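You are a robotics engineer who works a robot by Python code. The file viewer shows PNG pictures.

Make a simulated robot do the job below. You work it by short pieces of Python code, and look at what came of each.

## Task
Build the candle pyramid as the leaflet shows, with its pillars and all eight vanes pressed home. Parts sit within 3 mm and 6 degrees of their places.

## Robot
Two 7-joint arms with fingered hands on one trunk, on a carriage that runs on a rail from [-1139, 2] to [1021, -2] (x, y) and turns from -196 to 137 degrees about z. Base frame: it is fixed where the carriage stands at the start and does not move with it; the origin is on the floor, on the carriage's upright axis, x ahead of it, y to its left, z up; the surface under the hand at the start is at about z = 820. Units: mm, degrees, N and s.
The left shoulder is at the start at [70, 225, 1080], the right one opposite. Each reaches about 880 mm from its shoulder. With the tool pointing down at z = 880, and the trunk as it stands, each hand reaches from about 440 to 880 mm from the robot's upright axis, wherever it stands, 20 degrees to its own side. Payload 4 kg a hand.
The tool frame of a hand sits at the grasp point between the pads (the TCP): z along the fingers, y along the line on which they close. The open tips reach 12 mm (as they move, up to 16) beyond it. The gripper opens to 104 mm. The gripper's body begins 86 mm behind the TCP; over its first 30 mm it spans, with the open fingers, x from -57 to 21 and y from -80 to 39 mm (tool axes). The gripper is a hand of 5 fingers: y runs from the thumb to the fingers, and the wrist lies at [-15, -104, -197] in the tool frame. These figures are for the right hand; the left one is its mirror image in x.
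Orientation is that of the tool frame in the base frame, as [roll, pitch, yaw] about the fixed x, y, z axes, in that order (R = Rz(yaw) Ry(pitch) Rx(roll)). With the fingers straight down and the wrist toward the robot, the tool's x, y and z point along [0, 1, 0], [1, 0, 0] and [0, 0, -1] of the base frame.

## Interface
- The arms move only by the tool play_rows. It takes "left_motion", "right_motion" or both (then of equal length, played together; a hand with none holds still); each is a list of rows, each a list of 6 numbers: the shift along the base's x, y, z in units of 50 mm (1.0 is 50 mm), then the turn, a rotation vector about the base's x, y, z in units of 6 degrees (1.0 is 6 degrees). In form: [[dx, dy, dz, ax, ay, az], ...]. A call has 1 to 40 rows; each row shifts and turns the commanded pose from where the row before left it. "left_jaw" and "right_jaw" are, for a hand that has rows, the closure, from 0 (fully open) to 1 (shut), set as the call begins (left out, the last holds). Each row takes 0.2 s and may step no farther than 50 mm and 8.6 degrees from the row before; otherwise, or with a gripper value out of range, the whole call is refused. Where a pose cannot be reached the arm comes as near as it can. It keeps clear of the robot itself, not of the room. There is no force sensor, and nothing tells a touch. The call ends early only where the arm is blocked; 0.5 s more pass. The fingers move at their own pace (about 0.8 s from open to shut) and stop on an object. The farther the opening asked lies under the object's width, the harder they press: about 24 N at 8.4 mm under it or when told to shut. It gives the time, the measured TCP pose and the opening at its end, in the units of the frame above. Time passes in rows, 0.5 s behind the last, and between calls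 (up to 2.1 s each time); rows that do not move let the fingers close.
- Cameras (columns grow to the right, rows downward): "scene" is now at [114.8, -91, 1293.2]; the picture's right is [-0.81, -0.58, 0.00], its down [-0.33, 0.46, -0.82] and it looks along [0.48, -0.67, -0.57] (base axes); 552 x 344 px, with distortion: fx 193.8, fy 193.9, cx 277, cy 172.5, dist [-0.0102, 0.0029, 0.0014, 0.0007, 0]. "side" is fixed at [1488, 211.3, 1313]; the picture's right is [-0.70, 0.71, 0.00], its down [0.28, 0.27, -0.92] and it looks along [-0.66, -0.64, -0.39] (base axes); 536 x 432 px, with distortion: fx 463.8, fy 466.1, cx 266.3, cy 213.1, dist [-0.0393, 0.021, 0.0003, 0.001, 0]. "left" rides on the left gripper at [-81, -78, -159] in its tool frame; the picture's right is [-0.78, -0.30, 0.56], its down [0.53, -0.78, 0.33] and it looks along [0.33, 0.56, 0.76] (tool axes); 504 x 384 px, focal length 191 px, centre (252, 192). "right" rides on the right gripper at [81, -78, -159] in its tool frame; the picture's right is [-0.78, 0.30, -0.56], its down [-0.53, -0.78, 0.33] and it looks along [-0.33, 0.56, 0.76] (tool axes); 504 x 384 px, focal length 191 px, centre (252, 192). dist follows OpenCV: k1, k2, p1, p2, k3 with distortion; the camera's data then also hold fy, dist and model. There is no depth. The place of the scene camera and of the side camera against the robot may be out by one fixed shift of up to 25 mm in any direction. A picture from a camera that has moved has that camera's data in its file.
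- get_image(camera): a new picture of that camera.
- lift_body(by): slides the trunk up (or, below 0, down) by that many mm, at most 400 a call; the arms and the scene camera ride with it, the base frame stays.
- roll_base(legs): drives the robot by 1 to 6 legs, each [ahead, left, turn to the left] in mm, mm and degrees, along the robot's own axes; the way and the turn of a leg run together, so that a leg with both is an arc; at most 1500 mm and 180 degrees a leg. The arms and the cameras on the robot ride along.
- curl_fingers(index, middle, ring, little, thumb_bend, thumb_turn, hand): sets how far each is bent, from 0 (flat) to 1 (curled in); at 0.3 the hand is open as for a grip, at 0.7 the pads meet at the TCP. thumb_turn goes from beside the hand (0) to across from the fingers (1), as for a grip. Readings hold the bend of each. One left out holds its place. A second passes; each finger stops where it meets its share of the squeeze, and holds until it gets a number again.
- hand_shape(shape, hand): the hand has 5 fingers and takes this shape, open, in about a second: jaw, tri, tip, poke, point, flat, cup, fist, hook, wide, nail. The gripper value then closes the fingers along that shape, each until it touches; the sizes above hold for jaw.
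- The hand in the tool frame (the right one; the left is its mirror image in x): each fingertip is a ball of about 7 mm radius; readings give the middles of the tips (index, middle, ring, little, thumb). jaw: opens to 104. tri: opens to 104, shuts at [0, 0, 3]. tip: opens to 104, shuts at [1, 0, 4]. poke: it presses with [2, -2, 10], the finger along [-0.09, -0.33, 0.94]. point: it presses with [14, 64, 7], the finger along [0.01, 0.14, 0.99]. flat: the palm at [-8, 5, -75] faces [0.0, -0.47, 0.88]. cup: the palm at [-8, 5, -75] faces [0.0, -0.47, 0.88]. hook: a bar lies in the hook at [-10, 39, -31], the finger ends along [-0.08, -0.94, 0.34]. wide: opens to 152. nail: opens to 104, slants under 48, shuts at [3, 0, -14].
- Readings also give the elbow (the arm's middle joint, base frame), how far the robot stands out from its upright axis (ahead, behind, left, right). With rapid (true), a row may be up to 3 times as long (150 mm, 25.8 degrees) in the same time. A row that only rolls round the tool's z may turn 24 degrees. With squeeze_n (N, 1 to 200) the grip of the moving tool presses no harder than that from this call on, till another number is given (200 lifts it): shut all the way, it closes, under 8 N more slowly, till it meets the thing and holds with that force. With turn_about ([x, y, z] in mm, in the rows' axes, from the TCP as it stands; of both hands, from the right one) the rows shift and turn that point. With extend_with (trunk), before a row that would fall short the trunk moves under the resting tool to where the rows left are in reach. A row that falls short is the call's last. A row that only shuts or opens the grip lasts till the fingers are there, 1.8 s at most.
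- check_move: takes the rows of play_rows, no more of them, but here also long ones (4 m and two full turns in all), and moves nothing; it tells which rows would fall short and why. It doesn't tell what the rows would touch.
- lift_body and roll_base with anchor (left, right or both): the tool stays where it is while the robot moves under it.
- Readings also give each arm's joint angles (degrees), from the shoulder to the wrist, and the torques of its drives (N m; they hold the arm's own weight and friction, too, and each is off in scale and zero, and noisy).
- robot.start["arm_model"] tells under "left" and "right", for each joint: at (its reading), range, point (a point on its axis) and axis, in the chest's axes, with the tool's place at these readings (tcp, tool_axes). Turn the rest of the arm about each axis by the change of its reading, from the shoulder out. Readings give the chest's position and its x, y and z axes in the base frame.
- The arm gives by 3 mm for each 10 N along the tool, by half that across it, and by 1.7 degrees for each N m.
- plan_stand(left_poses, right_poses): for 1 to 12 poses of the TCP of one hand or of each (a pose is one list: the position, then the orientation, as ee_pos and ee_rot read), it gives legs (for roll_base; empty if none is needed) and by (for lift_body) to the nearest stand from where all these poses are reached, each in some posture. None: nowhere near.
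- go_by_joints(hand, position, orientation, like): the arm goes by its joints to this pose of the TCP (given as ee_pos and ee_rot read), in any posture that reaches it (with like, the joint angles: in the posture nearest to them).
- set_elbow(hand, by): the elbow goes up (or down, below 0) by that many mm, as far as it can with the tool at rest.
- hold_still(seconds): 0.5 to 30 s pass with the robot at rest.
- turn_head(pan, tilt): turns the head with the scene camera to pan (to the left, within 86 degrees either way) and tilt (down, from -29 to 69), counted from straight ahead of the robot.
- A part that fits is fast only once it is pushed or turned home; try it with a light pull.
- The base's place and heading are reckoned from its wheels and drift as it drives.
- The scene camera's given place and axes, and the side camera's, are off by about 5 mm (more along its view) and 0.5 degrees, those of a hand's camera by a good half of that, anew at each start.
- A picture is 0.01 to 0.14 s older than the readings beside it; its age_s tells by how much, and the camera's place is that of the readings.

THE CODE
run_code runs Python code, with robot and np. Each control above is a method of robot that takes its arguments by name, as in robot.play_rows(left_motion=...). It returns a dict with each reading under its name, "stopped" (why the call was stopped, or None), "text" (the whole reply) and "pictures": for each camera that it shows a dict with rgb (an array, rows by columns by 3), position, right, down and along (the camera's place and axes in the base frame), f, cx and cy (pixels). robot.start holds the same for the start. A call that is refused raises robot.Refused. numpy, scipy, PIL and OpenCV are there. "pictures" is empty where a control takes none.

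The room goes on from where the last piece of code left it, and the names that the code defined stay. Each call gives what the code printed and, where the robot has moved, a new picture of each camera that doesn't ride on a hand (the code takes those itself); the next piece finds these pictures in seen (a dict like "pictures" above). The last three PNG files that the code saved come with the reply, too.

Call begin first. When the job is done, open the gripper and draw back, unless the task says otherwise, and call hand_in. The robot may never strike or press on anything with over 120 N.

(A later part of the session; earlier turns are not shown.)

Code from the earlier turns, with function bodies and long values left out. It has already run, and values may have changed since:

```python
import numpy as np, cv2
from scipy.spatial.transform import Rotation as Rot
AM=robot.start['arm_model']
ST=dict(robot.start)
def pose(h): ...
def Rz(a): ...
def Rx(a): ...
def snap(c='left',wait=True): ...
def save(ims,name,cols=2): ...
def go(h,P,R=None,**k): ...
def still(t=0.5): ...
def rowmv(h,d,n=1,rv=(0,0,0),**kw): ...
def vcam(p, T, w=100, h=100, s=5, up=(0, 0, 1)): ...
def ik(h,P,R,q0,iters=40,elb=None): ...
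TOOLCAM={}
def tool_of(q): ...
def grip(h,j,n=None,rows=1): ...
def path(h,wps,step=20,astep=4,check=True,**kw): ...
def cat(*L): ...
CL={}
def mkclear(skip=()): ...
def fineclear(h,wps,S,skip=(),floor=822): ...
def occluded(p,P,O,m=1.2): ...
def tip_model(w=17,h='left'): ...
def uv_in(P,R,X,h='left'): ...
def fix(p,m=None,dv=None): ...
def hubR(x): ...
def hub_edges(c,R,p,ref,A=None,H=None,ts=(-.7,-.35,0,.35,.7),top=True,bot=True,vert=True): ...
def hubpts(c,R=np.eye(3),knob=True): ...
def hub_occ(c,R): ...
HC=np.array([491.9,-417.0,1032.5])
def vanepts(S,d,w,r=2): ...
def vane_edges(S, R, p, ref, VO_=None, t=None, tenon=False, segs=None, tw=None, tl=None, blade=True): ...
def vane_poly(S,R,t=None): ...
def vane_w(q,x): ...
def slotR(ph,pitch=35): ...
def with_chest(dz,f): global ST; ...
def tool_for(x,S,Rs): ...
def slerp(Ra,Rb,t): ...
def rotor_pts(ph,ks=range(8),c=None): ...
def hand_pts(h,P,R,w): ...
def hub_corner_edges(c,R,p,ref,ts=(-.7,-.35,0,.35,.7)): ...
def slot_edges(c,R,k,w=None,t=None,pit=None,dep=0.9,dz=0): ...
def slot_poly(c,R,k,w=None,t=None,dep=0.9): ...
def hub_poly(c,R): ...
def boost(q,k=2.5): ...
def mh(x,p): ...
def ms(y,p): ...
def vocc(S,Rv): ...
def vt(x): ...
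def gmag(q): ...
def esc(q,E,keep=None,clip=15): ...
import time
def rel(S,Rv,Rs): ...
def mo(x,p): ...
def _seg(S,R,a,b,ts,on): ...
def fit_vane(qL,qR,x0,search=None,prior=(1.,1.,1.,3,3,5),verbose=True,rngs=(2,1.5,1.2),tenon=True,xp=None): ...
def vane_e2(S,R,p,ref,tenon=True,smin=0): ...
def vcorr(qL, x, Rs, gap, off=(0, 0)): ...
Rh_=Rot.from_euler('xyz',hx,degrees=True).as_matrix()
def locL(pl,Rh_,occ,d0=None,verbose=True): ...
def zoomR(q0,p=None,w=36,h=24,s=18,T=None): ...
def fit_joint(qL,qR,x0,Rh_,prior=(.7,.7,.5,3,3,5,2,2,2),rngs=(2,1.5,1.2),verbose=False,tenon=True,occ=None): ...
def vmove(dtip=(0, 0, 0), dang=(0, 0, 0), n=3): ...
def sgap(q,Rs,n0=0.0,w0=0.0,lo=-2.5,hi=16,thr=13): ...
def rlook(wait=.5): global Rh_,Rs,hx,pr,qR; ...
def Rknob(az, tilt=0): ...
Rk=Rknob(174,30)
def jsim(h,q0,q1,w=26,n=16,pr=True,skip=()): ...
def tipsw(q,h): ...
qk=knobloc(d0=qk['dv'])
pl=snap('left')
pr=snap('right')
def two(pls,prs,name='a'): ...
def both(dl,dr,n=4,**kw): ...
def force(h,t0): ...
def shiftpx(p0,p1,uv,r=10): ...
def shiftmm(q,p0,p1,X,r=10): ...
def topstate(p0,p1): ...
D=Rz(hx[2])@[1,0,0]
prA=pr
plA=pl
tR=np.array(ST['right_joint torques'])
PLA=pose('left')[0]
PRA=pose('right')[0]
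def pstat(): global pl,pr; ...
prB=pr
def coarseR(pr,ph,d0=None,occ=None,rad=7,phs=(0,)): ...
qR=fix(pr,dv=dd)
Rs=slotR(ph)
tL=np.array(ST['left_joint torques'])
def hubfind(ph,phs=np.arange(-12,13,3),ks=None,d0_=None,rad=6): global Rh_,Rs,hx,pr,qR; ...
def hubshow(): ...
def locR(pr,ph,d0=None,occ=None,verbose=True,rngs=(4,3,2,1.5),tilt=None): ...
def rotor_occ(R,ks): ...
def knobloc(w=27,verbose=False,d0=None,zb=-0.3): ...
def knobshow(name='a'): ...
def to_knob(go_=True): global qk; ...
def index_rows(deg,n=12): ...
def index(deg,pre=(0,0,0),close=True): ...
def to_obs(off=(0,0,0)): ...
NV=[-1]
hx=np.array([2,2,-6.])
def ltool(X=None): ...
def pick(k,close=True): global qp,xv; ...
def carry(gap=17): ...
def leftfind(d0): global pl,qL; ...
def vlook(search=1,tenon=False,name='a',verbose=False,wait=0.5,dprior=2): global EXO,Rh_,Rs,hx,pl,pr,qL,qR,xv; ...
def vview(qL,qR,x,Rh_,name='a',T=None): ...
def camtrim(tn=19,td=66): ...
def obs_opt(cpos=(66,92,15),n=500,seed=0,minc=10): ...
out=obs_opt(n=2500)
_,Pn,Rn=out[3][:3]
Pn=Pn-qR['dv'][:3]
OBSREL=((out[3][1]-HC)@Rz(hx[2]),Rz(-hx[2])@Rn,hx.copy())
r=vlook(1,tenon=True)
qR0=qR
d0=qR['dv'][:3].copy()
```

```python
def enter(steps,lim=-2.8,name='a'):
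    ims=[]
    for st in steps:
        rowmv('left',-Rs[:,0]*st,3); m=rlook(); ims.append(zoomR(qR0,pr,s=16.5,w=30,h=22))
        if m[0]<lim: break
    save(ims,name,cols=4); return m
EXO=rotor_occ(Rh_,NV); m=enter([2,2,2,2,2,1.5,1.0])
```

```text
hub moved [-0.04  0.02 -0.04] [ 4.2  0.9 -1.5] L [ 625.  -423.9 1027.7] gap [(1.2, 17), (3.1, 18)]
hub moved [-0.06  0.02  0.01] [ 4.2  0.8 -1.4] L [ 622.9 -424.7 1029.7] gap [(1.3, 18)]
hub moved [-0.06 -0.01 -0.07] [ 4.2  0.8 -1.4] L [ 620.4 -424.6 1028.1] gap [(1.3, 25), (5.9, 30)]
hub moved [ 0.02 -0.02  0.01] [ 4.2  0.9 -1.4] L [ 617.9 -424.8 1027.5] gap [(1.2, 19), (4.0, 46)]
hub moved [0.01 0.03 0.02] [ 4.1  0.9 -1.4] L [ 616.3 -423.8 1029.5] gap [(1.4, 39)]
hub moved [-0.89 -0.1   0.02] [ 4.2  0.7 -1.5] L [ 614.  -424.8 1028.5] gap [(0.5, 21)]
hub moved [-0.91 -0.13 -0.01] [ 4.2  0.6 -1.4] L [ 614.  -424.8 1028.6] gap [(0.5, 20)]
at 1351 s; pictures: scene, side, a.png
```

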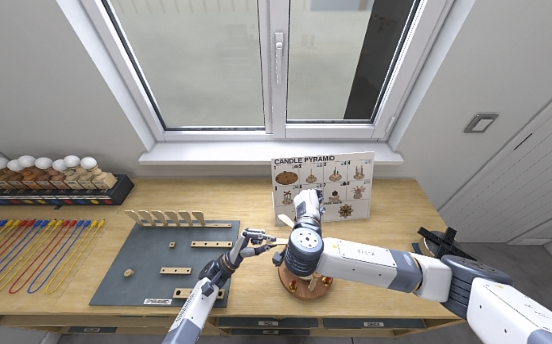

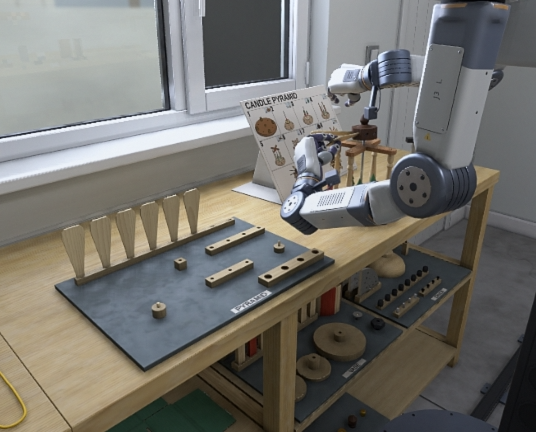

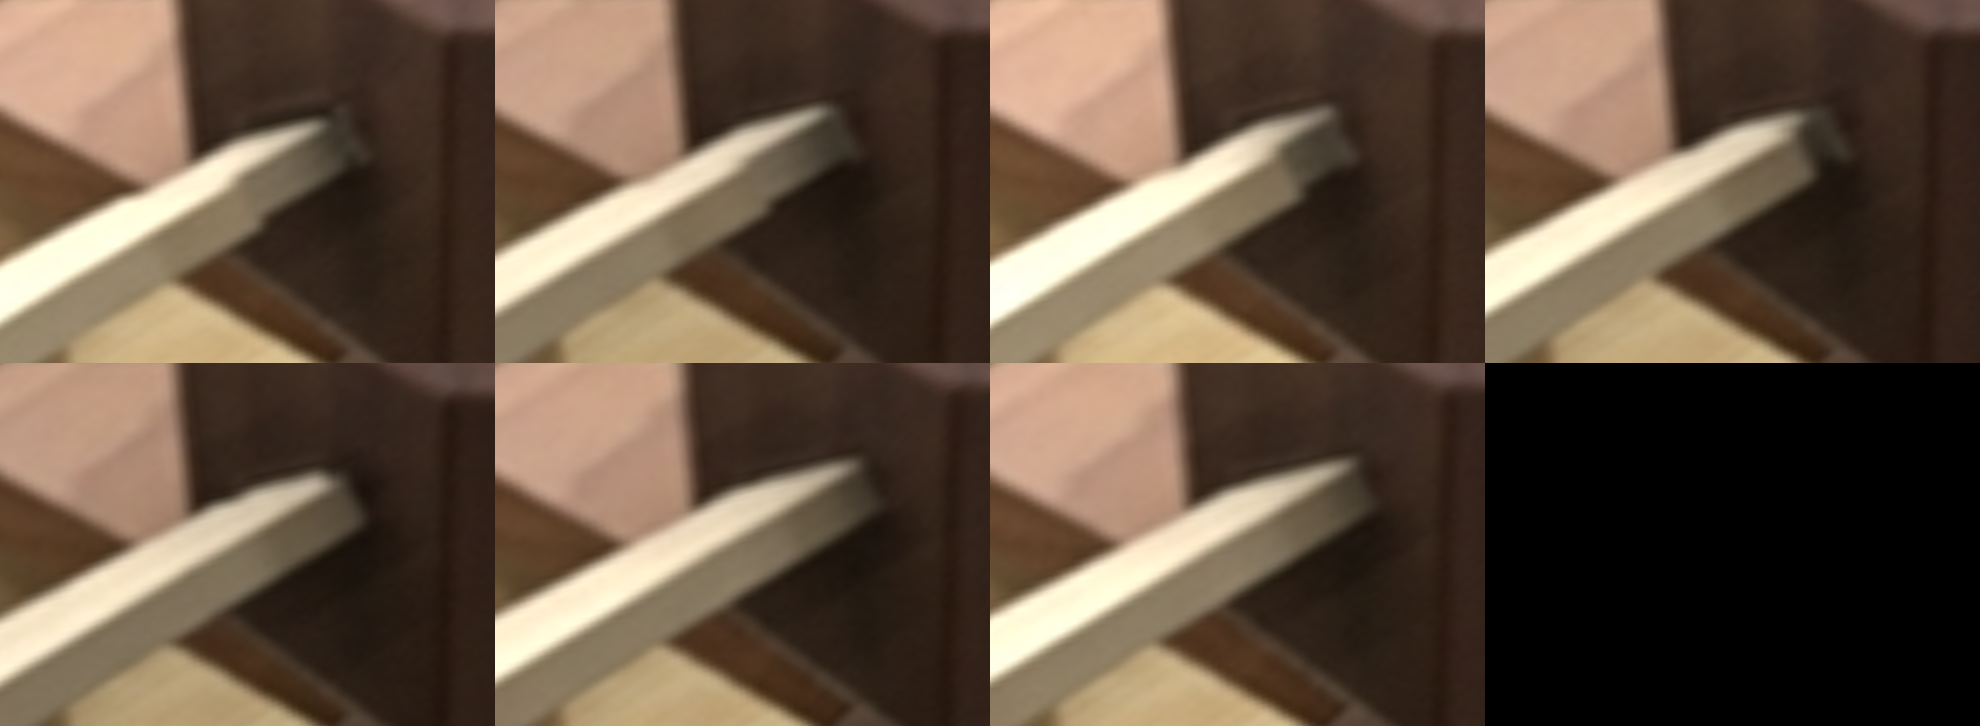

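```python
def to_knob(zk=25.7):
    global qk,Rk
    P0,R0=pose('right'); off=-qR['dv'][:3]*[1,1,0]+[-2.5,2.5,0]; Rk=Rknob(180+hx[2],30); K=HC+Rh_[:,2]*zk-Rk[:,2]*3.5
    W=[(np.array([P0[0],P0[1],1140.]),R0),(np.array([455,-482,1150.])+off,slerp(R0,Rk,.5)),(K+off+[0,0,60],Rk),(K+off+[0,0,33],Rk)]
    CL['lefth']=hand_pts('left',*pose('left'),7); c=fineclear('right',W,tip_model(27,'right')); print(c); assert c[0][0]>8
    rowmv('right',[0,0,15],1,right_jaw=0.6); path('right',W,step=25,astep=6); still(0.5)
    qk=knobloc(); e=K-tool_of(qk)[0]; print('knob err',e.round(1),qk['dv'][:3].round(1)); assert np.abs(e[:2]).max()<10
    rowmv('right',e+[0,0,2.5],6); still(0.5); qk=knobloc(d0=qk['dv']); e=K-tool_of(qk)[0]; print('knob err',e.round(1),qk['dv'][:3].round(1))
    for i in range(3):
        if np.linalg.norm(e)<1.0: break
        rowmv('right',e*.8,3); still(0.5); qk=knobloc(d0=qk['dv']); e=K-tool_of(qk)[0]; print('knob err',e.round(1),qk['dv'][:3].round(1),pose('right')[0])
def pinch_knob(n=7):
    global D,prA,plA,tL,tR,PLA,PRA,pl,pr
    pl0=snap('left'); pr0=snap('right')
    grip('right',0.76,n); grip('right',1.0,n); still(0.6); pl=snap('left'); pr=snap('right')
    D=Rz(hx[2])@[1,0,0]; prA=pr; plA=pl; tL=np.array(ST['left_joint torques']); tR=np.array(ST['right_joint torques']); PLA=pose('left')[0]; PRA=pose('right')[0]
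    print('on closing',topstate(pr0,pr),ST['right_finger_gap'],ST['right_fingertips'][0],ST['right_fingertips'][4]); two([pl0,pl],[pr0,pr])
to_knob(); pinch_knob()
```

```text
((17.1, 'hub', [0.0, -28.0, 2.0]), [497.0, -424.0, 1094.0])
right at [ 498.1 -423.3 1095.7] err [1.33 1.02 1.54] q [42.8, 33.0, -46.1, 92.6, 97.0, -92.8, -32.0] elbow [200.9, -284.7, 1202.6] tips [[0.3, 27.2, 3.5], [-9.3, -4.4, -47.0], [0.2, -29.4, 3.6]]
knob err [  3.4  -0.2 -33. ] [-7.4  3.  -0.3]
knob err [-0.1 -0.6 -3.4] [-7.7  4.1 -0.3]
knob err [-0.7  0.2 -1.6] [-8.3  3.6 -0.3] [ 500.8 -424.  1063.1]
knob err [0.2 1.  1.7] [-8.3  3.6 -0.3] [ 499.9 -425.4 1060.4]
knob err [-0.1 -0.3 -0.7] [-7.3  3.6 -0.3] [ 500.7 -424.5 1062.8]
gap 26.4 tips [[-0.8, 19.1, 2.7], [-9.3, -4.4, -47.0], [-25.3, -7.1, -56.2], [-35.9, -8.0, -61.7], [-0.2, -17.6, 2.8]]
gap 17.8 tips [[0.7, 14.8, 3.8], [-9.3, -3.8, -50.7], [-25.2, -7.5, -58.3], [-36.2, -8.1, -63.8], [0.7, -15.8, 3.2]]
on closing hub [0.2 0.1] cross [0.4 0. ] base [ 0.2 -0. ] 17.0 [0.7, 14.7, 4.1] [0.7, -15.8, 3.2]
at 1365 s; pictures: scene, side, a.png
```

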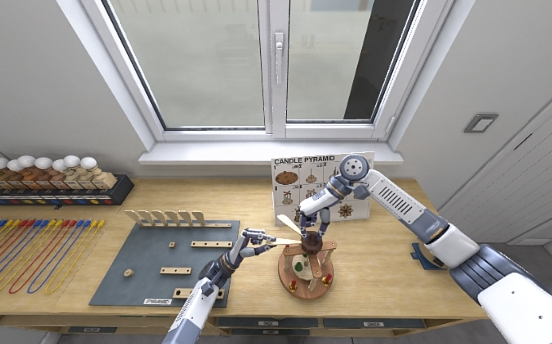

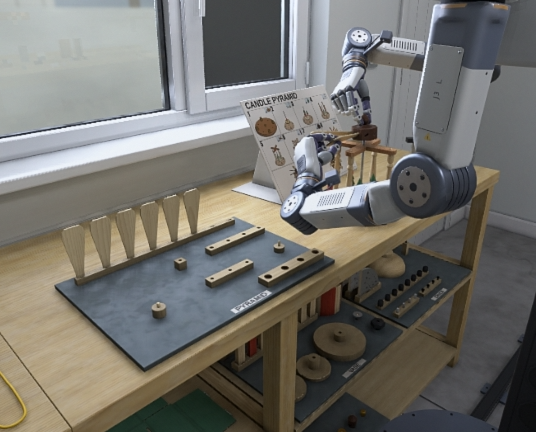

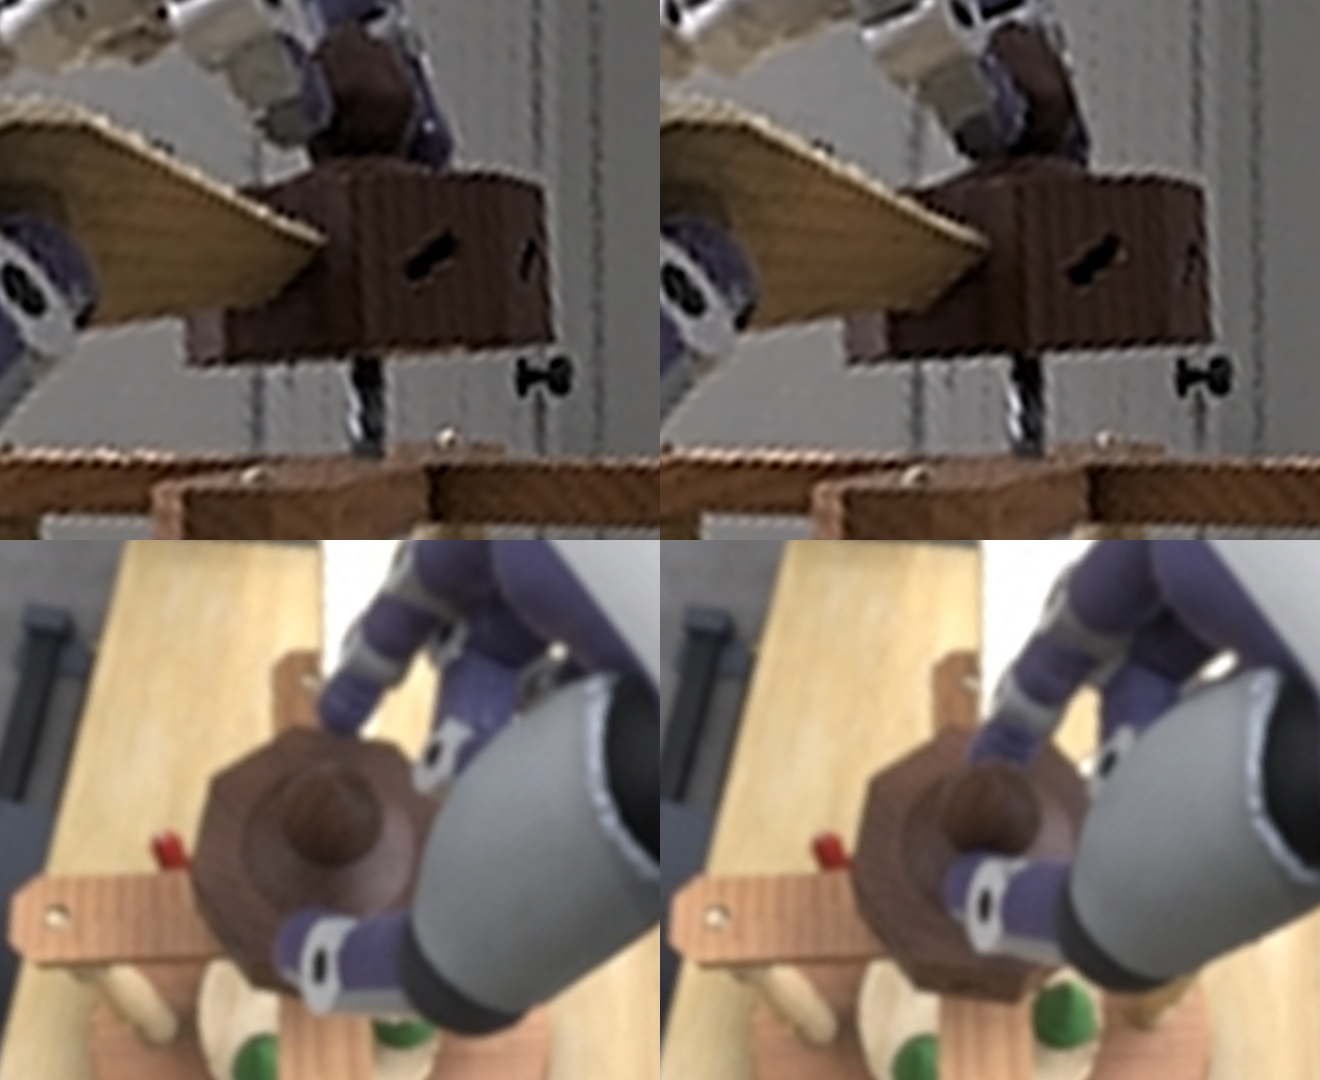

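```python
def pstat():
    global pl,pr
    still(0.5); pl=snap('left'); pr=snap('right'); Q=Rz(hx[2]); FL=force('left',tL)@Q; FR=force('right',tR)@Q
    print('L',((pose('left')[0]-PLA)@Q).round(1),'R',((pose('right')[0]-PRA)@Q).round(1),'FL',FL.round(1),'FR',FR.round(1),topstate(prA,pr),'thumbR',ST['right_fingertips'][4][1]); return FL,FR
def press(Ft=6.0,nmax=6,a=1.3,b=0.7):
    global PRS
    pk=0; tot=0; L=[(pl,pr)]
    for i in range(nmax):
        both(-Rs[:,0]*a,D*b+[0,0,-.25]); FL,FR=pstat(); tot+=1; F=(FR[0]-FL[0])/2; L.append((pl,pr))
        if F>=Ft or (pk>3 and F<pk-1.5): break
        pk=max(pk,F)
    PRS=(tot*a,tot*b,F); L=[L[0],L[-2],L[-1]]; two([x[0] for x in L],[x[1] for x in L]); print('pressed',PRS,'peak',max(pk,F))
press()
```

```text
L [-0.8  0.9  0.6] R [-0.3 -0.1  0.1] FL [-2.4 -1.2 -0.4] FR [ 3.2 -1.1 -0.4] hub [ 0.1 -0.1] cross [0.2 0. ] base [0.4 0.2] thumbR -15.8
L [-1.6  1.5  0.1] R [0. 0. 0.] FL [-3.3 -0.8 -0.2] FR [ 4.1 -0.6  0.1] hub [-0.1 -0.1] cross [-0.2 -0. ] base [0.2 0.2] thumbR -15.8
L [-2.8 -0.5  0.2] R [ 0.1 -0.1 -0.1] FL [-3.3 -0.3  0.2] FR [ 4.4 -1.4 -1.6] hub [-0.2 -0. ] cross [-0.3  0.2] base [0.2 0.2] thumbR -15.8
L [-1.8 -0.2  1.5] R [-0.4  0.9 -2. ] FL [-5.4 -0.5  1.3] FR [ 6.2 -1.2 -3.3] hub [-0.5  0.2] cross [-1.   0.5] base [-0.3  0.3] thumbR -17.3
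L [-5.6 -0.6 -0.6] R [ 2.1  0.5 -2.3] FL [-1.9 -0.1  0.5] FR [ 3.7 -0.7 -1.7] hub [-0.8  0.1] cross [-2.3 -0.3] base [-2.5 -0.8] thumbR -16.3
pressed (6.5, 3.5, np.float64(2.819229958103175)) peak 5.805318025909876
at 1373 s; pictures: scene, side, a.png
```

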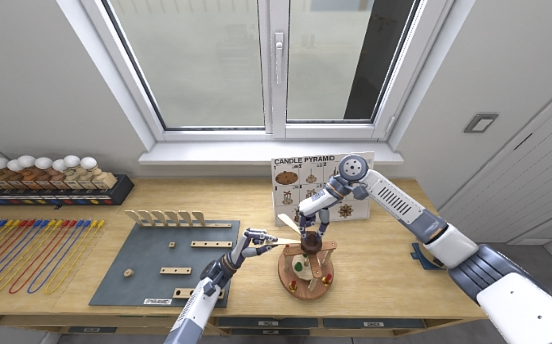

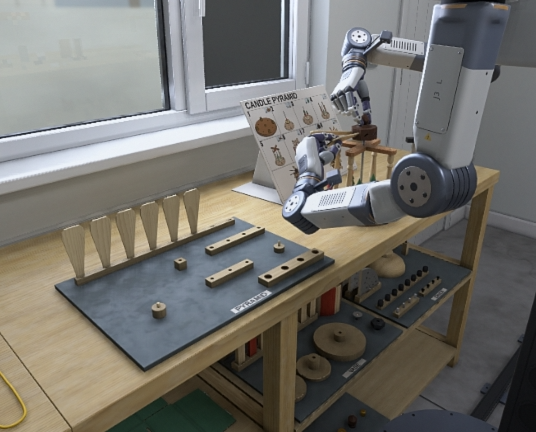

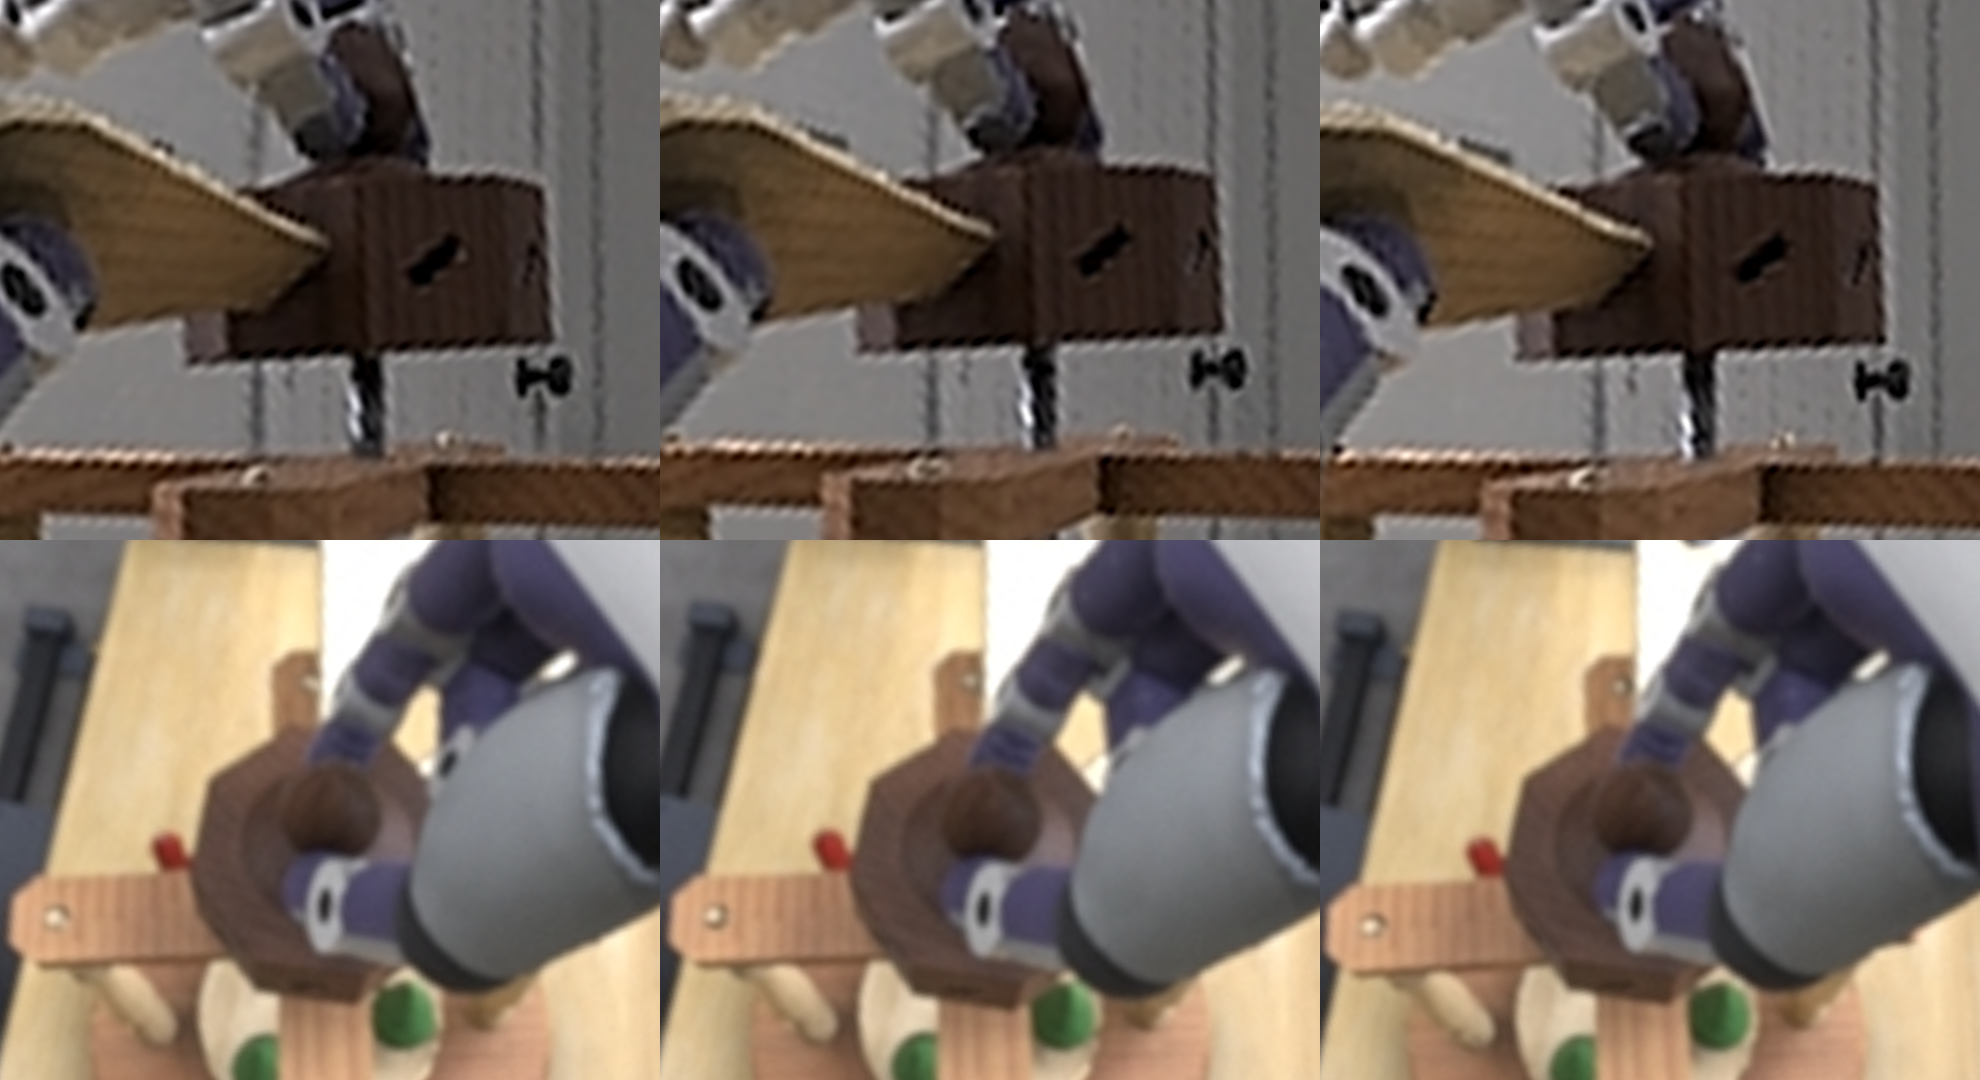

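```python
def pulltest(back=None):
    global prB
    both(D*0.5,-D*(PRS[1]-1.5)+[0,0,1.2]); grip('right',0.6,200); pstat(); prB=pr; L=[(pl,pr)]
    P0=pose('left')[0]; ax=Rs[:,0]; Rr=lambda a: ax*a
    for dt,da in((2.5,0),(1.0,2.5),(0.7,-5),(0.3,2.5)):
        rowmv('left',ax*dt,3,ax*da); still(0.5); p=snap('right'); print('  pull',((pose('left')[0]-P0)@ax).round(1),'F %.1f'%(force('left',tL)@ax),topstate(prB,p))
    L.append((snap('left'),p))
    rowmv('left',-ax*(4.5 if back is None else back),4); still(0.5); p=snap('right'); print('  back',((pose('left')[0]-P0)@ax).round(1),'F %.1f'%(force('left',tL)@ax),topstate(prB,p)); L.append((snap('left'),p))
    two([x[0] for x in L],[x[1] for x in L])
pulltest(4.0)
```

```text
gap 42.6 tips [[0.7, 27.7, 4.1], [-7.6, -4.2, -47.9], [-25.1, -5.7, -57.4], [-37.7, -7.2, -62.9], [0.3, -29.0, 2.4]]
L [-6.2 -0.7 -0.5] R [ 0.4  0.4 -0.5] FL [ 0.8 -0.4 -0.4] FR [-0.1 -1.7 -0.8] hub [-0.4 -0.1] cross [-1.1 -0.2] base [-1.1 -0.4] thumbR -29.0
  pull 2.0 F 2.3 hub [0.8 0.4] cross [0.6 0. ] base [0.3 0.1]
  pull 3.5 F 3.3 hub [1.  0.4] cross [ 1.1 -0.1] base [0.6 0. ]
  pull 3.1 F 1.8 hub [1.  0.4] cross [ 1.1 -0.1] base [ 0.8 -0.1]
  pull 3.3 F 2.7 hub [1.1 0.4] cross [ 1.2 -0.1] base [0.9 0.1]
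  back -1.0 F -0.5 hub [ 0.2 -0. ] cross [ 0.5 -0.1] base [ 0.5 -0.1]
at 1383 s; pictures: scene, side, a.png
```

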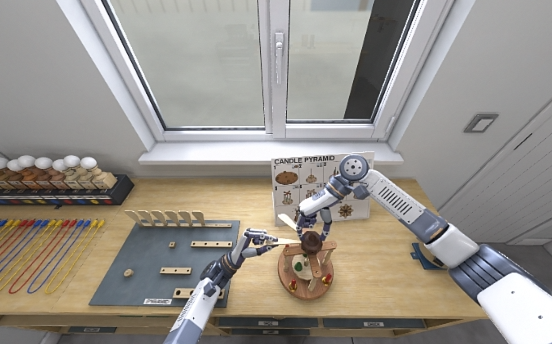

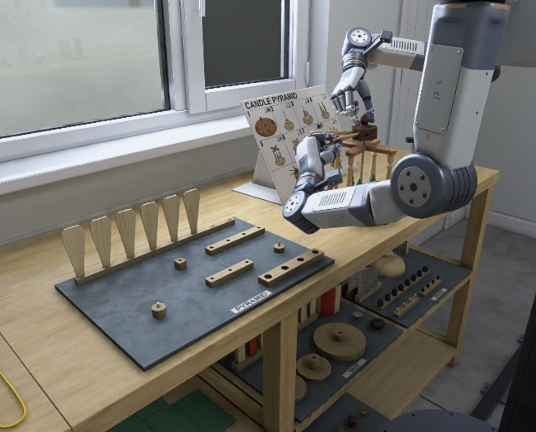

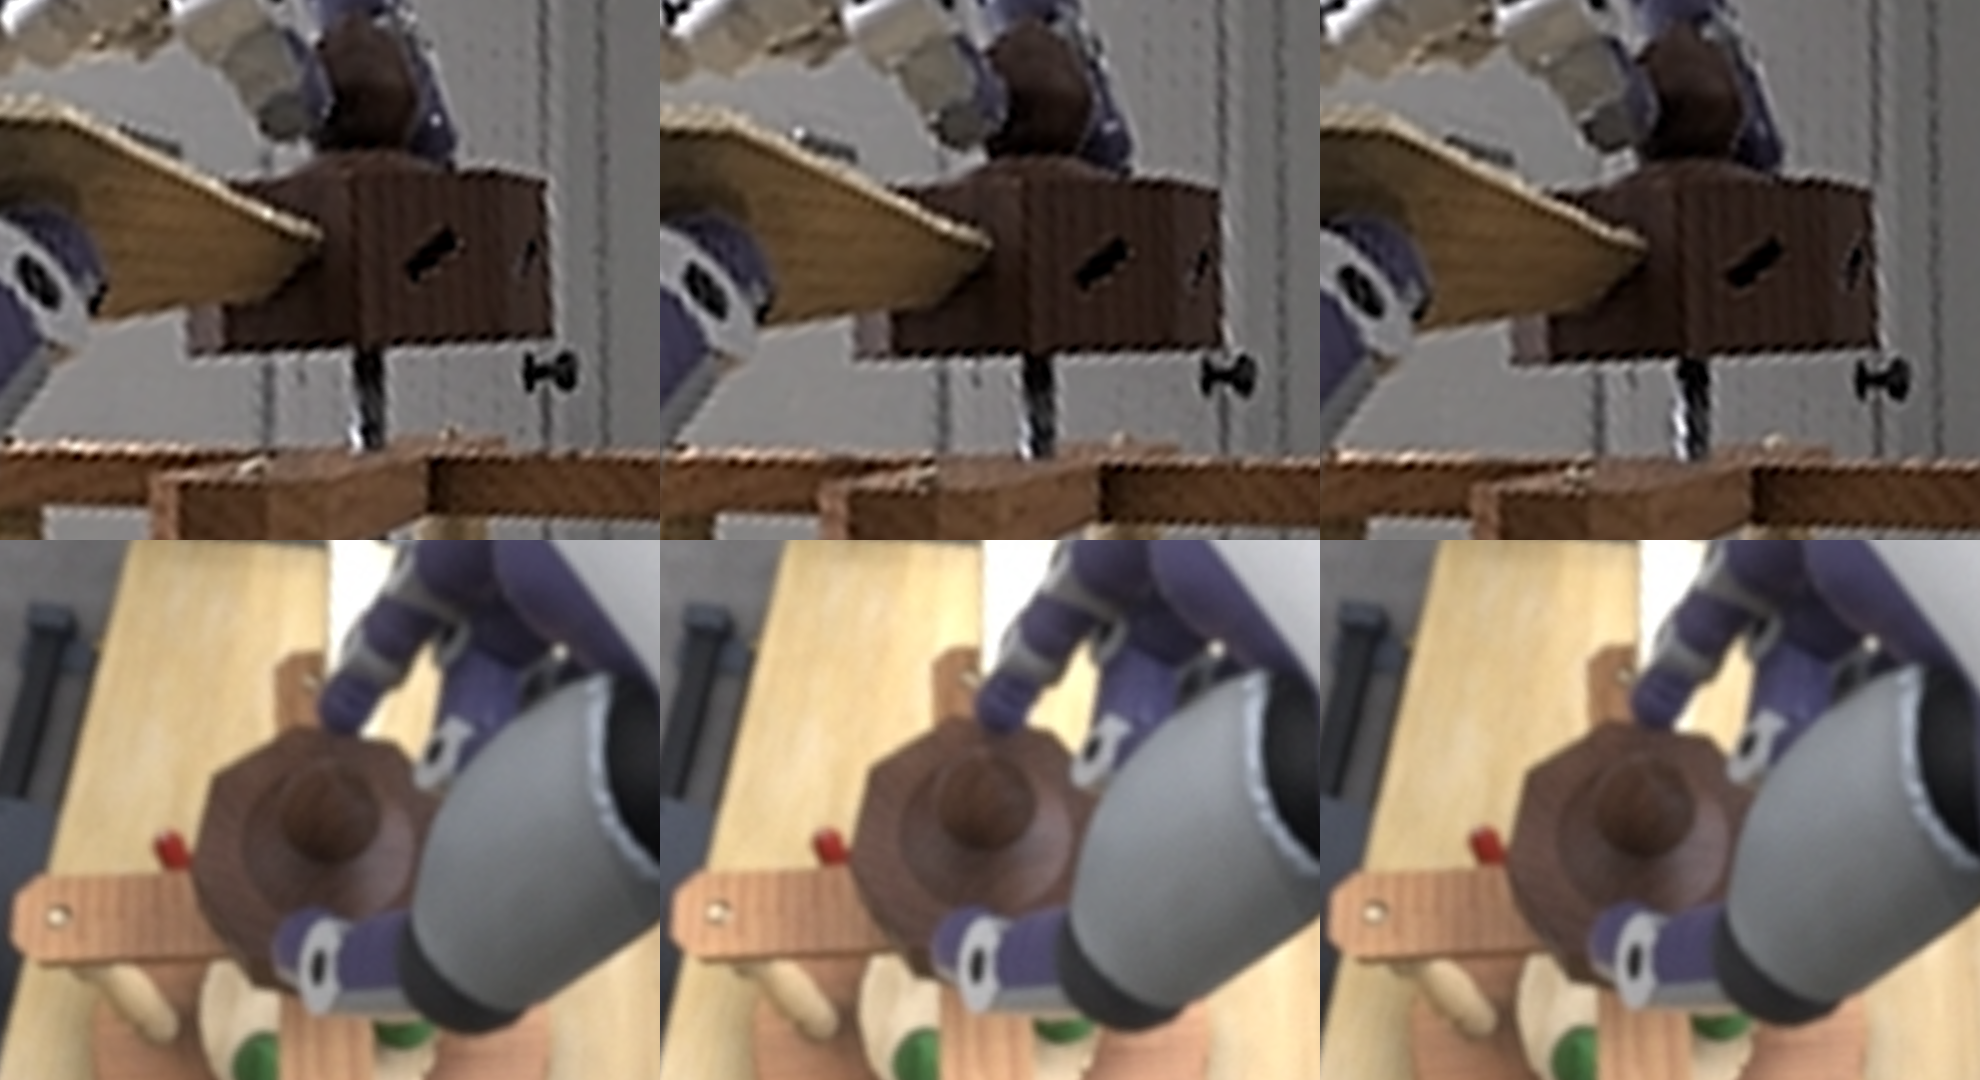

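```python
def to_obs(ph=None,dv=None):
    P0,R0=pose('right'); ph=hx[2] if ph is None else ph; dv=qR['dv'][:3] if dv is None else dv
    Pn=HC+Rz(ph)@OBSREL[0]-dv*[1,1,0]+[2,0,0]; Rn=Rz(ph)@OBSREL[1]; off=-dv*[1,1,0]+[-2.5,2.5,0]
    W=[(P0+[0,0,45],R0),(np.array([455,-482,1150.])+off,slerp(R0,Rn,.5)),(np.array([Pn[0],Pn[1],1135.]),Rn)]
    CL['lefth']=hand_pts('left',*pose('left'),17); c=fineclear('right',W,tip_model(27,'right'),skip=('hub',)); print(c); assert c[0][0]>8
    path('right',W,step=25,astep=6); go('right',Pn,Rn,step=12,jaw=0.85,q=True); still(0.6)
def closetest(name='a'):
    global qR0,d0
    qR0=qR; d0=qR['dv'][:3].copy(); ims=[]; m=rlook(0); ims.append(zoomR(qR0,pr,s=16.5,w=30,h=22)); ax=Rs[:,0]
    for dt,da in((2.5,0),(1.5,2.5),(0.7,-5),(0.3,2.5),(-5.0,0)):
        rowmv('left',ax*dt,3,ax*da); m=rlook(); ims.append(zoomR(qR0,pr,s=16.5,w=30,h=22))
    save(ims,name,cols=3)
to_obs(); NV=[-1,0]; hubfind(hx[2],phs=[-2,0,2],d0_=qR['dv'],rad=5); NV=[-1]; EXO=rotor_occ(Rh_,NV); closetest()
```

```text
((18.4, 'rotor', [0.0, 27.0, 4.0]), [502.0, -423.0, 1066.0])
right at [ 478.3 -516.5 1135.2] err [-0.4  -1.09  0.2 ] q [41.5, 26.0, -74.4, 121.2, -24.5, -103.1, 23.3] elbow [239.1, -285.5, 1179.0] tips [[0.7, 27.7, 4.1], [-7.6, -4.2, -47.9], [0.3, -29.0, 2.4]]
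fit [ 491.9  -417.   1032.5     3.      1.6    -2.39] sd [0.09 0.04 0.07 0.09 0.1  0.1 ] ['61/75 med 0.25']
hub [ 3.   1.6 -2.4] dv [-7.   5.   0.7]
hub moved [0.05 0.02 0.03] [ 3.   1.6 -2.3] L [ 607.1 -423.6 1028.7] gap [(0.6, 24)]
hub moved [ 1.25  0.06 -0.02] [ 2.9  1.7 -2.4] L [ 609.3 -424.8 1028.6] gap [(0.7, 22)]
hub moved [ 1.96 -0.1  -0.03] [ 2.9  1.6 -2.3] L [ 611.2 -423.4 1028.2] gap [(0.6, 19)]
hub moved [ 2.36  0.09 -0.06] [ 1.4  1.5 -2.3] L [ 611.8 -424.5 1028.6] gap [(0.7, 18)]
hub moved [ 3.61 -1.01 -0.17] [ 1.8  1.9 -2.1] L [ 612.7 -423.3 1028.7] gap [(0.7, 27)]
hub moved [ 2.16 -0.64 -0.4 ] [ 5.6  4.  -4.2] L [ 608.1 -423.4 1030.4] gap []
at 1396 s; pictures: scene, side, a.png
```

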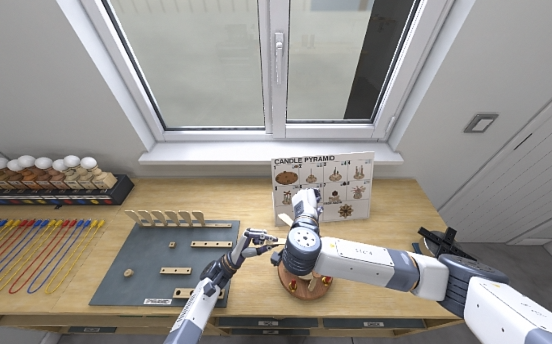

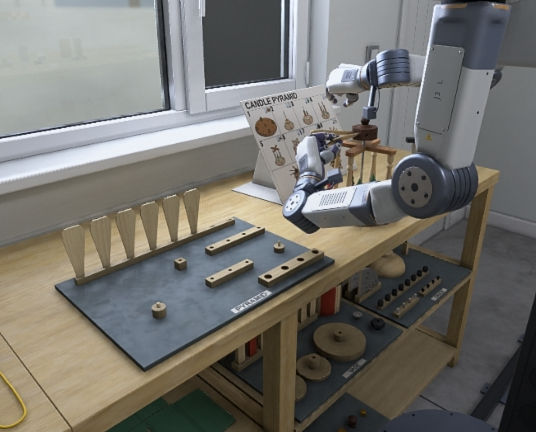

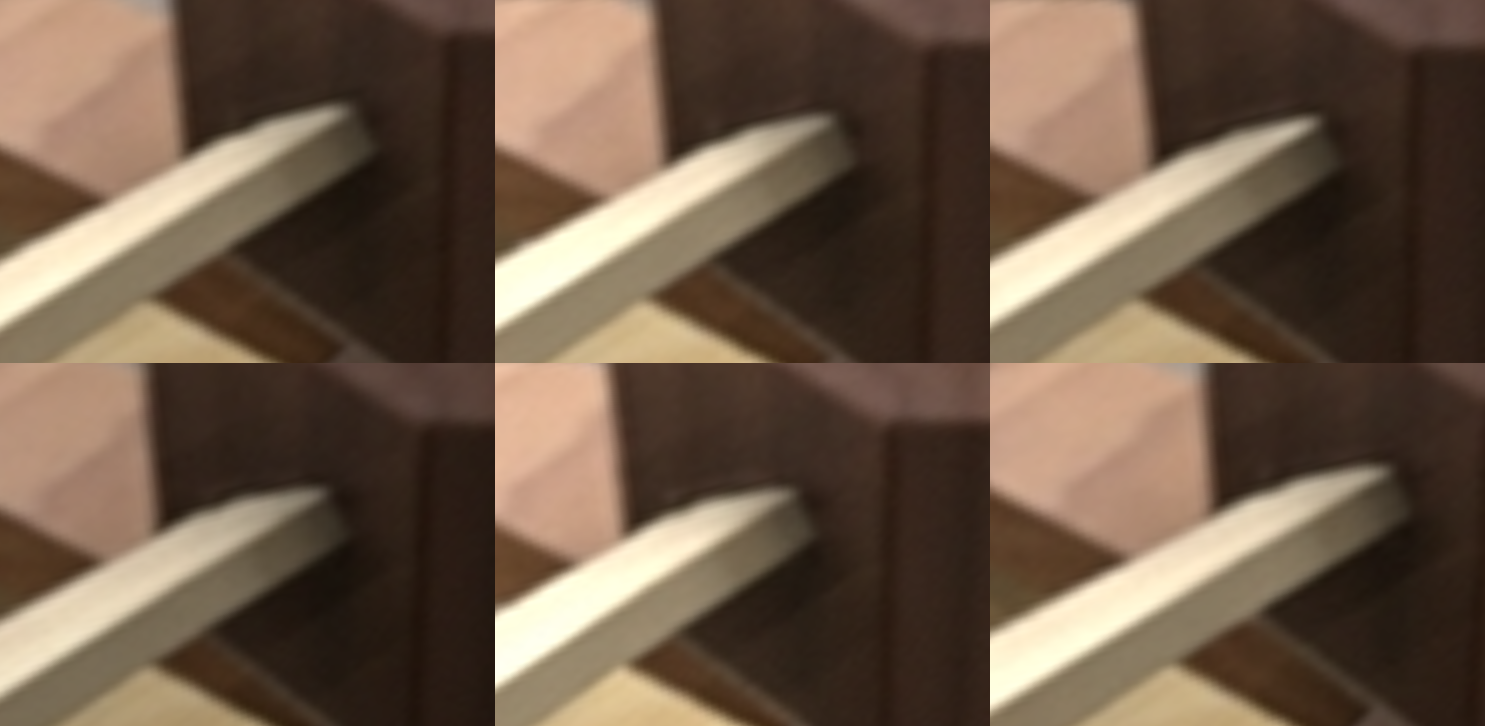

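```python
def release():
    global NV
    grip('left',0.78,200); rowmv('left',pose('left')[1][:,2]*-48,5); still(0.6); NV=NV+[0]
    hubfind(hx[2],phs=[-4,-2,0,2,4],d0_=qR['dv'],rad=5)
def advance(target=0.0):
    global NV,hx
    to_knob(); deg=target-(hx[2]+45); t=hx[:2]-[.6,.2]; pre=-0.5*np.array([t[1],-t[0],0])*np.pi/180*40
    grip('right',0.76,6); grip('right',1.0,6); still(0.5)
    a,b=index(deg-1.5,pre=pre,close=False); NV=[k-1 for k in NV]
    tt=Rz(deg)[:2,:2]@t; hx=np.r_[tt+[.6,.2],target]; CL['rotor']=rotor_pts(target)
    to_obs(target); hubfind(target,phs=np.arange(-6,7,2),d0_=qR['dv'],rad=7)
    save([hubshow(),vcam(fix(b),HC+[0,0,20],130,100,7.4)['rgb']],'a')
hx=np.array([3,1.6,-2.3]); qR=qR0
release(); advance()
```

```text
gap 24.2 tips [[-0.2, 19.2, 3.5], [7.8, -3.1, -49.4], [25.6, -7.0, -56.0], [35.9, -8.3, -61.5], [0.0, -18.9, 2.9]]
fit [ 491.9  -417.   1032.5     2.9     1.91   -3.01] sd [0.09 0.05 0.07 0.09 0.1  0.11] ['61/75 med 0.26']
hub [ 2.9  1.9 -3. ] dv [-6.4  4.1  1.1]
((17.2, 'hub', [0.0, -28.0, 2.0]), [497.0, -422.0, 1094.0])
right at [ 498.1 -423.  1093.8] err [ 1.59 -1.27 -0.38] q [42.0, 34.0, -46.3, 93.7, 97.5, -90.7, -31.3] elbow [191.9, -276.9, 1203.9] tips [[1.5, 27.6, 3.9], [-9.3, -3.2, -47.7], [-0.1, -28.8, 2.8]]
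knob err [  4.4  -2.1 -33. ] [-9.2  3.2 -0.3]
knob err [-0.1  0.4 -2.3] [-8.1  3.7 -0.3]
knob err [-1.5  0.3  0.6] [-8.4  3.  -0.3] [ 503.5 -423.2 1062. ]
knob err [ 0.2 -0.8 -0.3] [-8.1  3.9 -0.3] [ 501.6 -424.1 1061.2]
gap 23.4 tips [[0.0, 17.7, 5.1], [-8.7, -4.2, -48.9], [-24.8, -6.2, -58.3], [-36.1, -8.3, -63.9], [-0.1, -17.2, 2.2]]
gap 15.6 tips [[1.2, 14.4, 3.2], [-9.2, -3.1, -51.8], [-25.2, -6.8, -60.2], [-36.2, -7.4, -66.8], [0.2, -16.0, 2.5]]
indexed [-0.5 -0.2 -0.6] [0.3, 14.8, 4.4] [0.2, -16.0, 2.5]
gap 37.4 tips [[-0.2, 27.5, 3.6], [-7.5, -2.8, -47.3], [-24.5, -5.9, -56.4], [-35.5, -8.7, -61.8], [0.1, -26.4, 3.3]]
((18.4, 'rotor', [0.0, 27.0, 4.0]), [499.0, -422.0, 1067.0])
right at [ 481.7 -513.4 1135. ] err [1.43 0.5  0.  ] q [43.6, 27.2, -77.7, 121.9, -23.6, -102.8, 25.9] elbow [231.3, -291.8, 1187.6] tips [[-0.2, 27.5, 3.6], [-7.5, -2.8, -47.3], [0.1, -26.4, 3.3]]
fit [ 492.89 -416.61 1033.03    3.45    1.5     5.93] sd [0.11 0.05 0.09 0.1  0.13 0.12] ['69/75 med 0.72']
hub [3.4 1.5 5.9] dv [-8.5  4.1  0.8]
at 1426 s; pictures: scene, side, a.png
```

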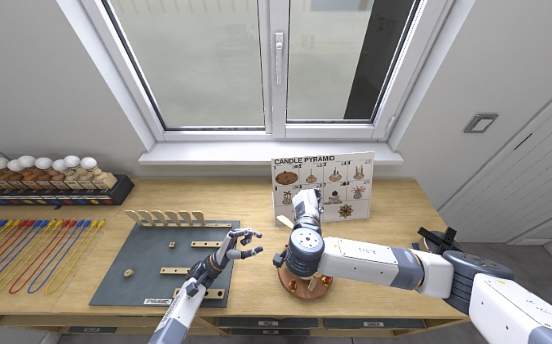

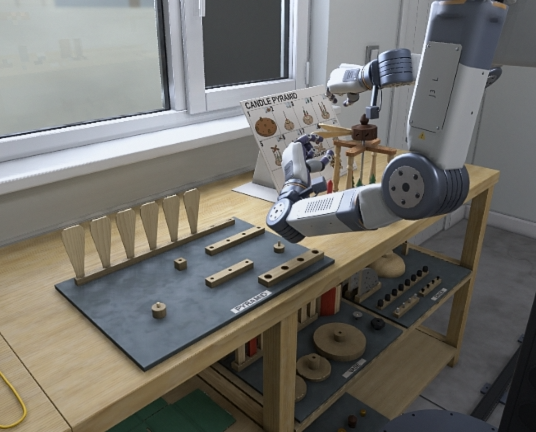

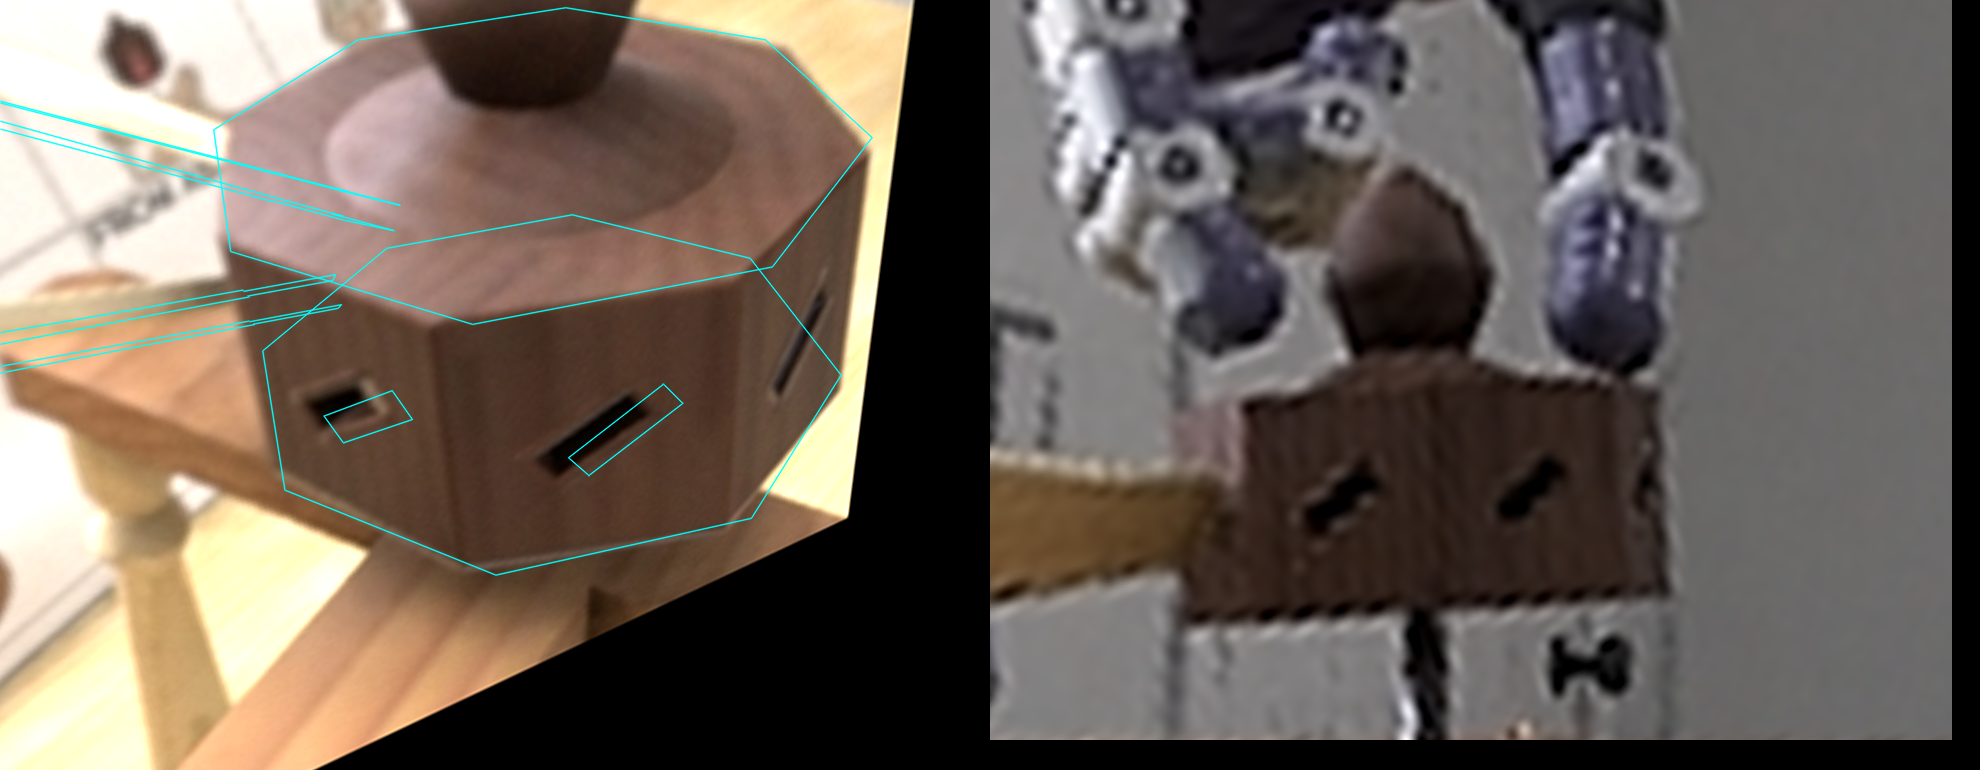

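```python
def hubE(c,R,q,ref,slots): return cat(hub_edges(c,R,q,ref),hub_corner_edges(c,R,q,ref),*[slot_edges(c,R,k,w=5.0,t=1.4,dep=0) for k in slots])
def hubfind(ph,phs=(-4,-2,0,2,4),d0_=None,rad=6,tilt=None,new=True):
    global pr,qR,hx,Rh_,Rs
    if new: pr=snap('right')
    tilt=np.array(hx[:2] if tilt is None else tilt); d0=np.zeros(6) if d0_ is None else np.array(d0_,float); q=fix(pr,dv=d0)
    qb_=dict(q); qb_.pop('_g',None); qb_['rgb']=np.clip(q['rgb'].astype(np.float32)*2.5,0,400); G=gmag(qb_)
    a=HC-q['position']; a/=np.linalg.norm(a); u=np.cross(a,[0,0,1]); u/=np.linalg.norm(u); v=np.cross(a,u); C=[]
    slots=[k for k in(0,1) if k not in[j%8 for j in NV]]
    for dp in phs:
        R=hubR(np.r_[0,0,0,tilt,ph+dp]); E=hubE(HC,R,q,(HC,R),slots); k=~occluded(q,E[0],np.r_[hub_occ(HC,R),rotor_occ(R,NV)])
        b=max((esc(qb_,tuple(e+u*i+v*j for e in E),k,clip=25)/k.sum(),i,j) for i in np.arange(-rad,rad+.1,.8) for j in np.arange(-rad,rad+.1,.8)); C.append(b+(dp,))
    C.sort(reverse=True); res=[]
    for _,i,j,dp in C[:3]:
        dd=d0.copy(); dd[:3]-=u*i+v*j; h=np.r_[tilt,ph+dp]
        for it in range(2):
            qq,h=locR(pr,h[2],d0=dd,occ=rotor_occ(hubR(np.r_[0,0,0,h]),NV),verbose=False,rngs=(3,2,1.5),tilt=h[:2]); dd=qq['dv']
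        R=hubR(np.r_[0,0,0,h]); E=hubE(HC,R,qq,(HC,R),slots); k=~occluded(qq,E[0],np.r_[hub_occ(HC,R),rotor_occ(R,NV)]); qs=dict(qq); qs['_g']=G
        res.append((esc(qs,E,k,clip=25)/k.sum(),qq,h))
    res.sort(key=lambda r:-r[0]); _,qR,hx=res[0]
    Rh_=hubR(np.r_[0,0,0,hx]); Rs=Rh_@Rx(35); print('hub',hx.round(1),'dv',qR['dv'][:3].round(1),[(round(r[0],1),round(r[2][2],1)) for r in res])
t=time.time(); hubfind(0,phs=np.arange(-6,7,2),d0_=[-7,4.5,.8,0,0,0],tilt=(3.5,1),rad=5); print(time.time()-t); save([hubshow()],'a',cols=1)
```

```text
hub [ 3.6  2.8 -0.7] dv [-7.4  4.8  1.3] [(np.float64(21.9), np.float64(-0.7)), (np.float64(21.9), np.float64(-0.7)), (np.float64(21.9), np.float64(-0.7))]
4.4085211753845215
at 1426 s; pictures: a.png
```

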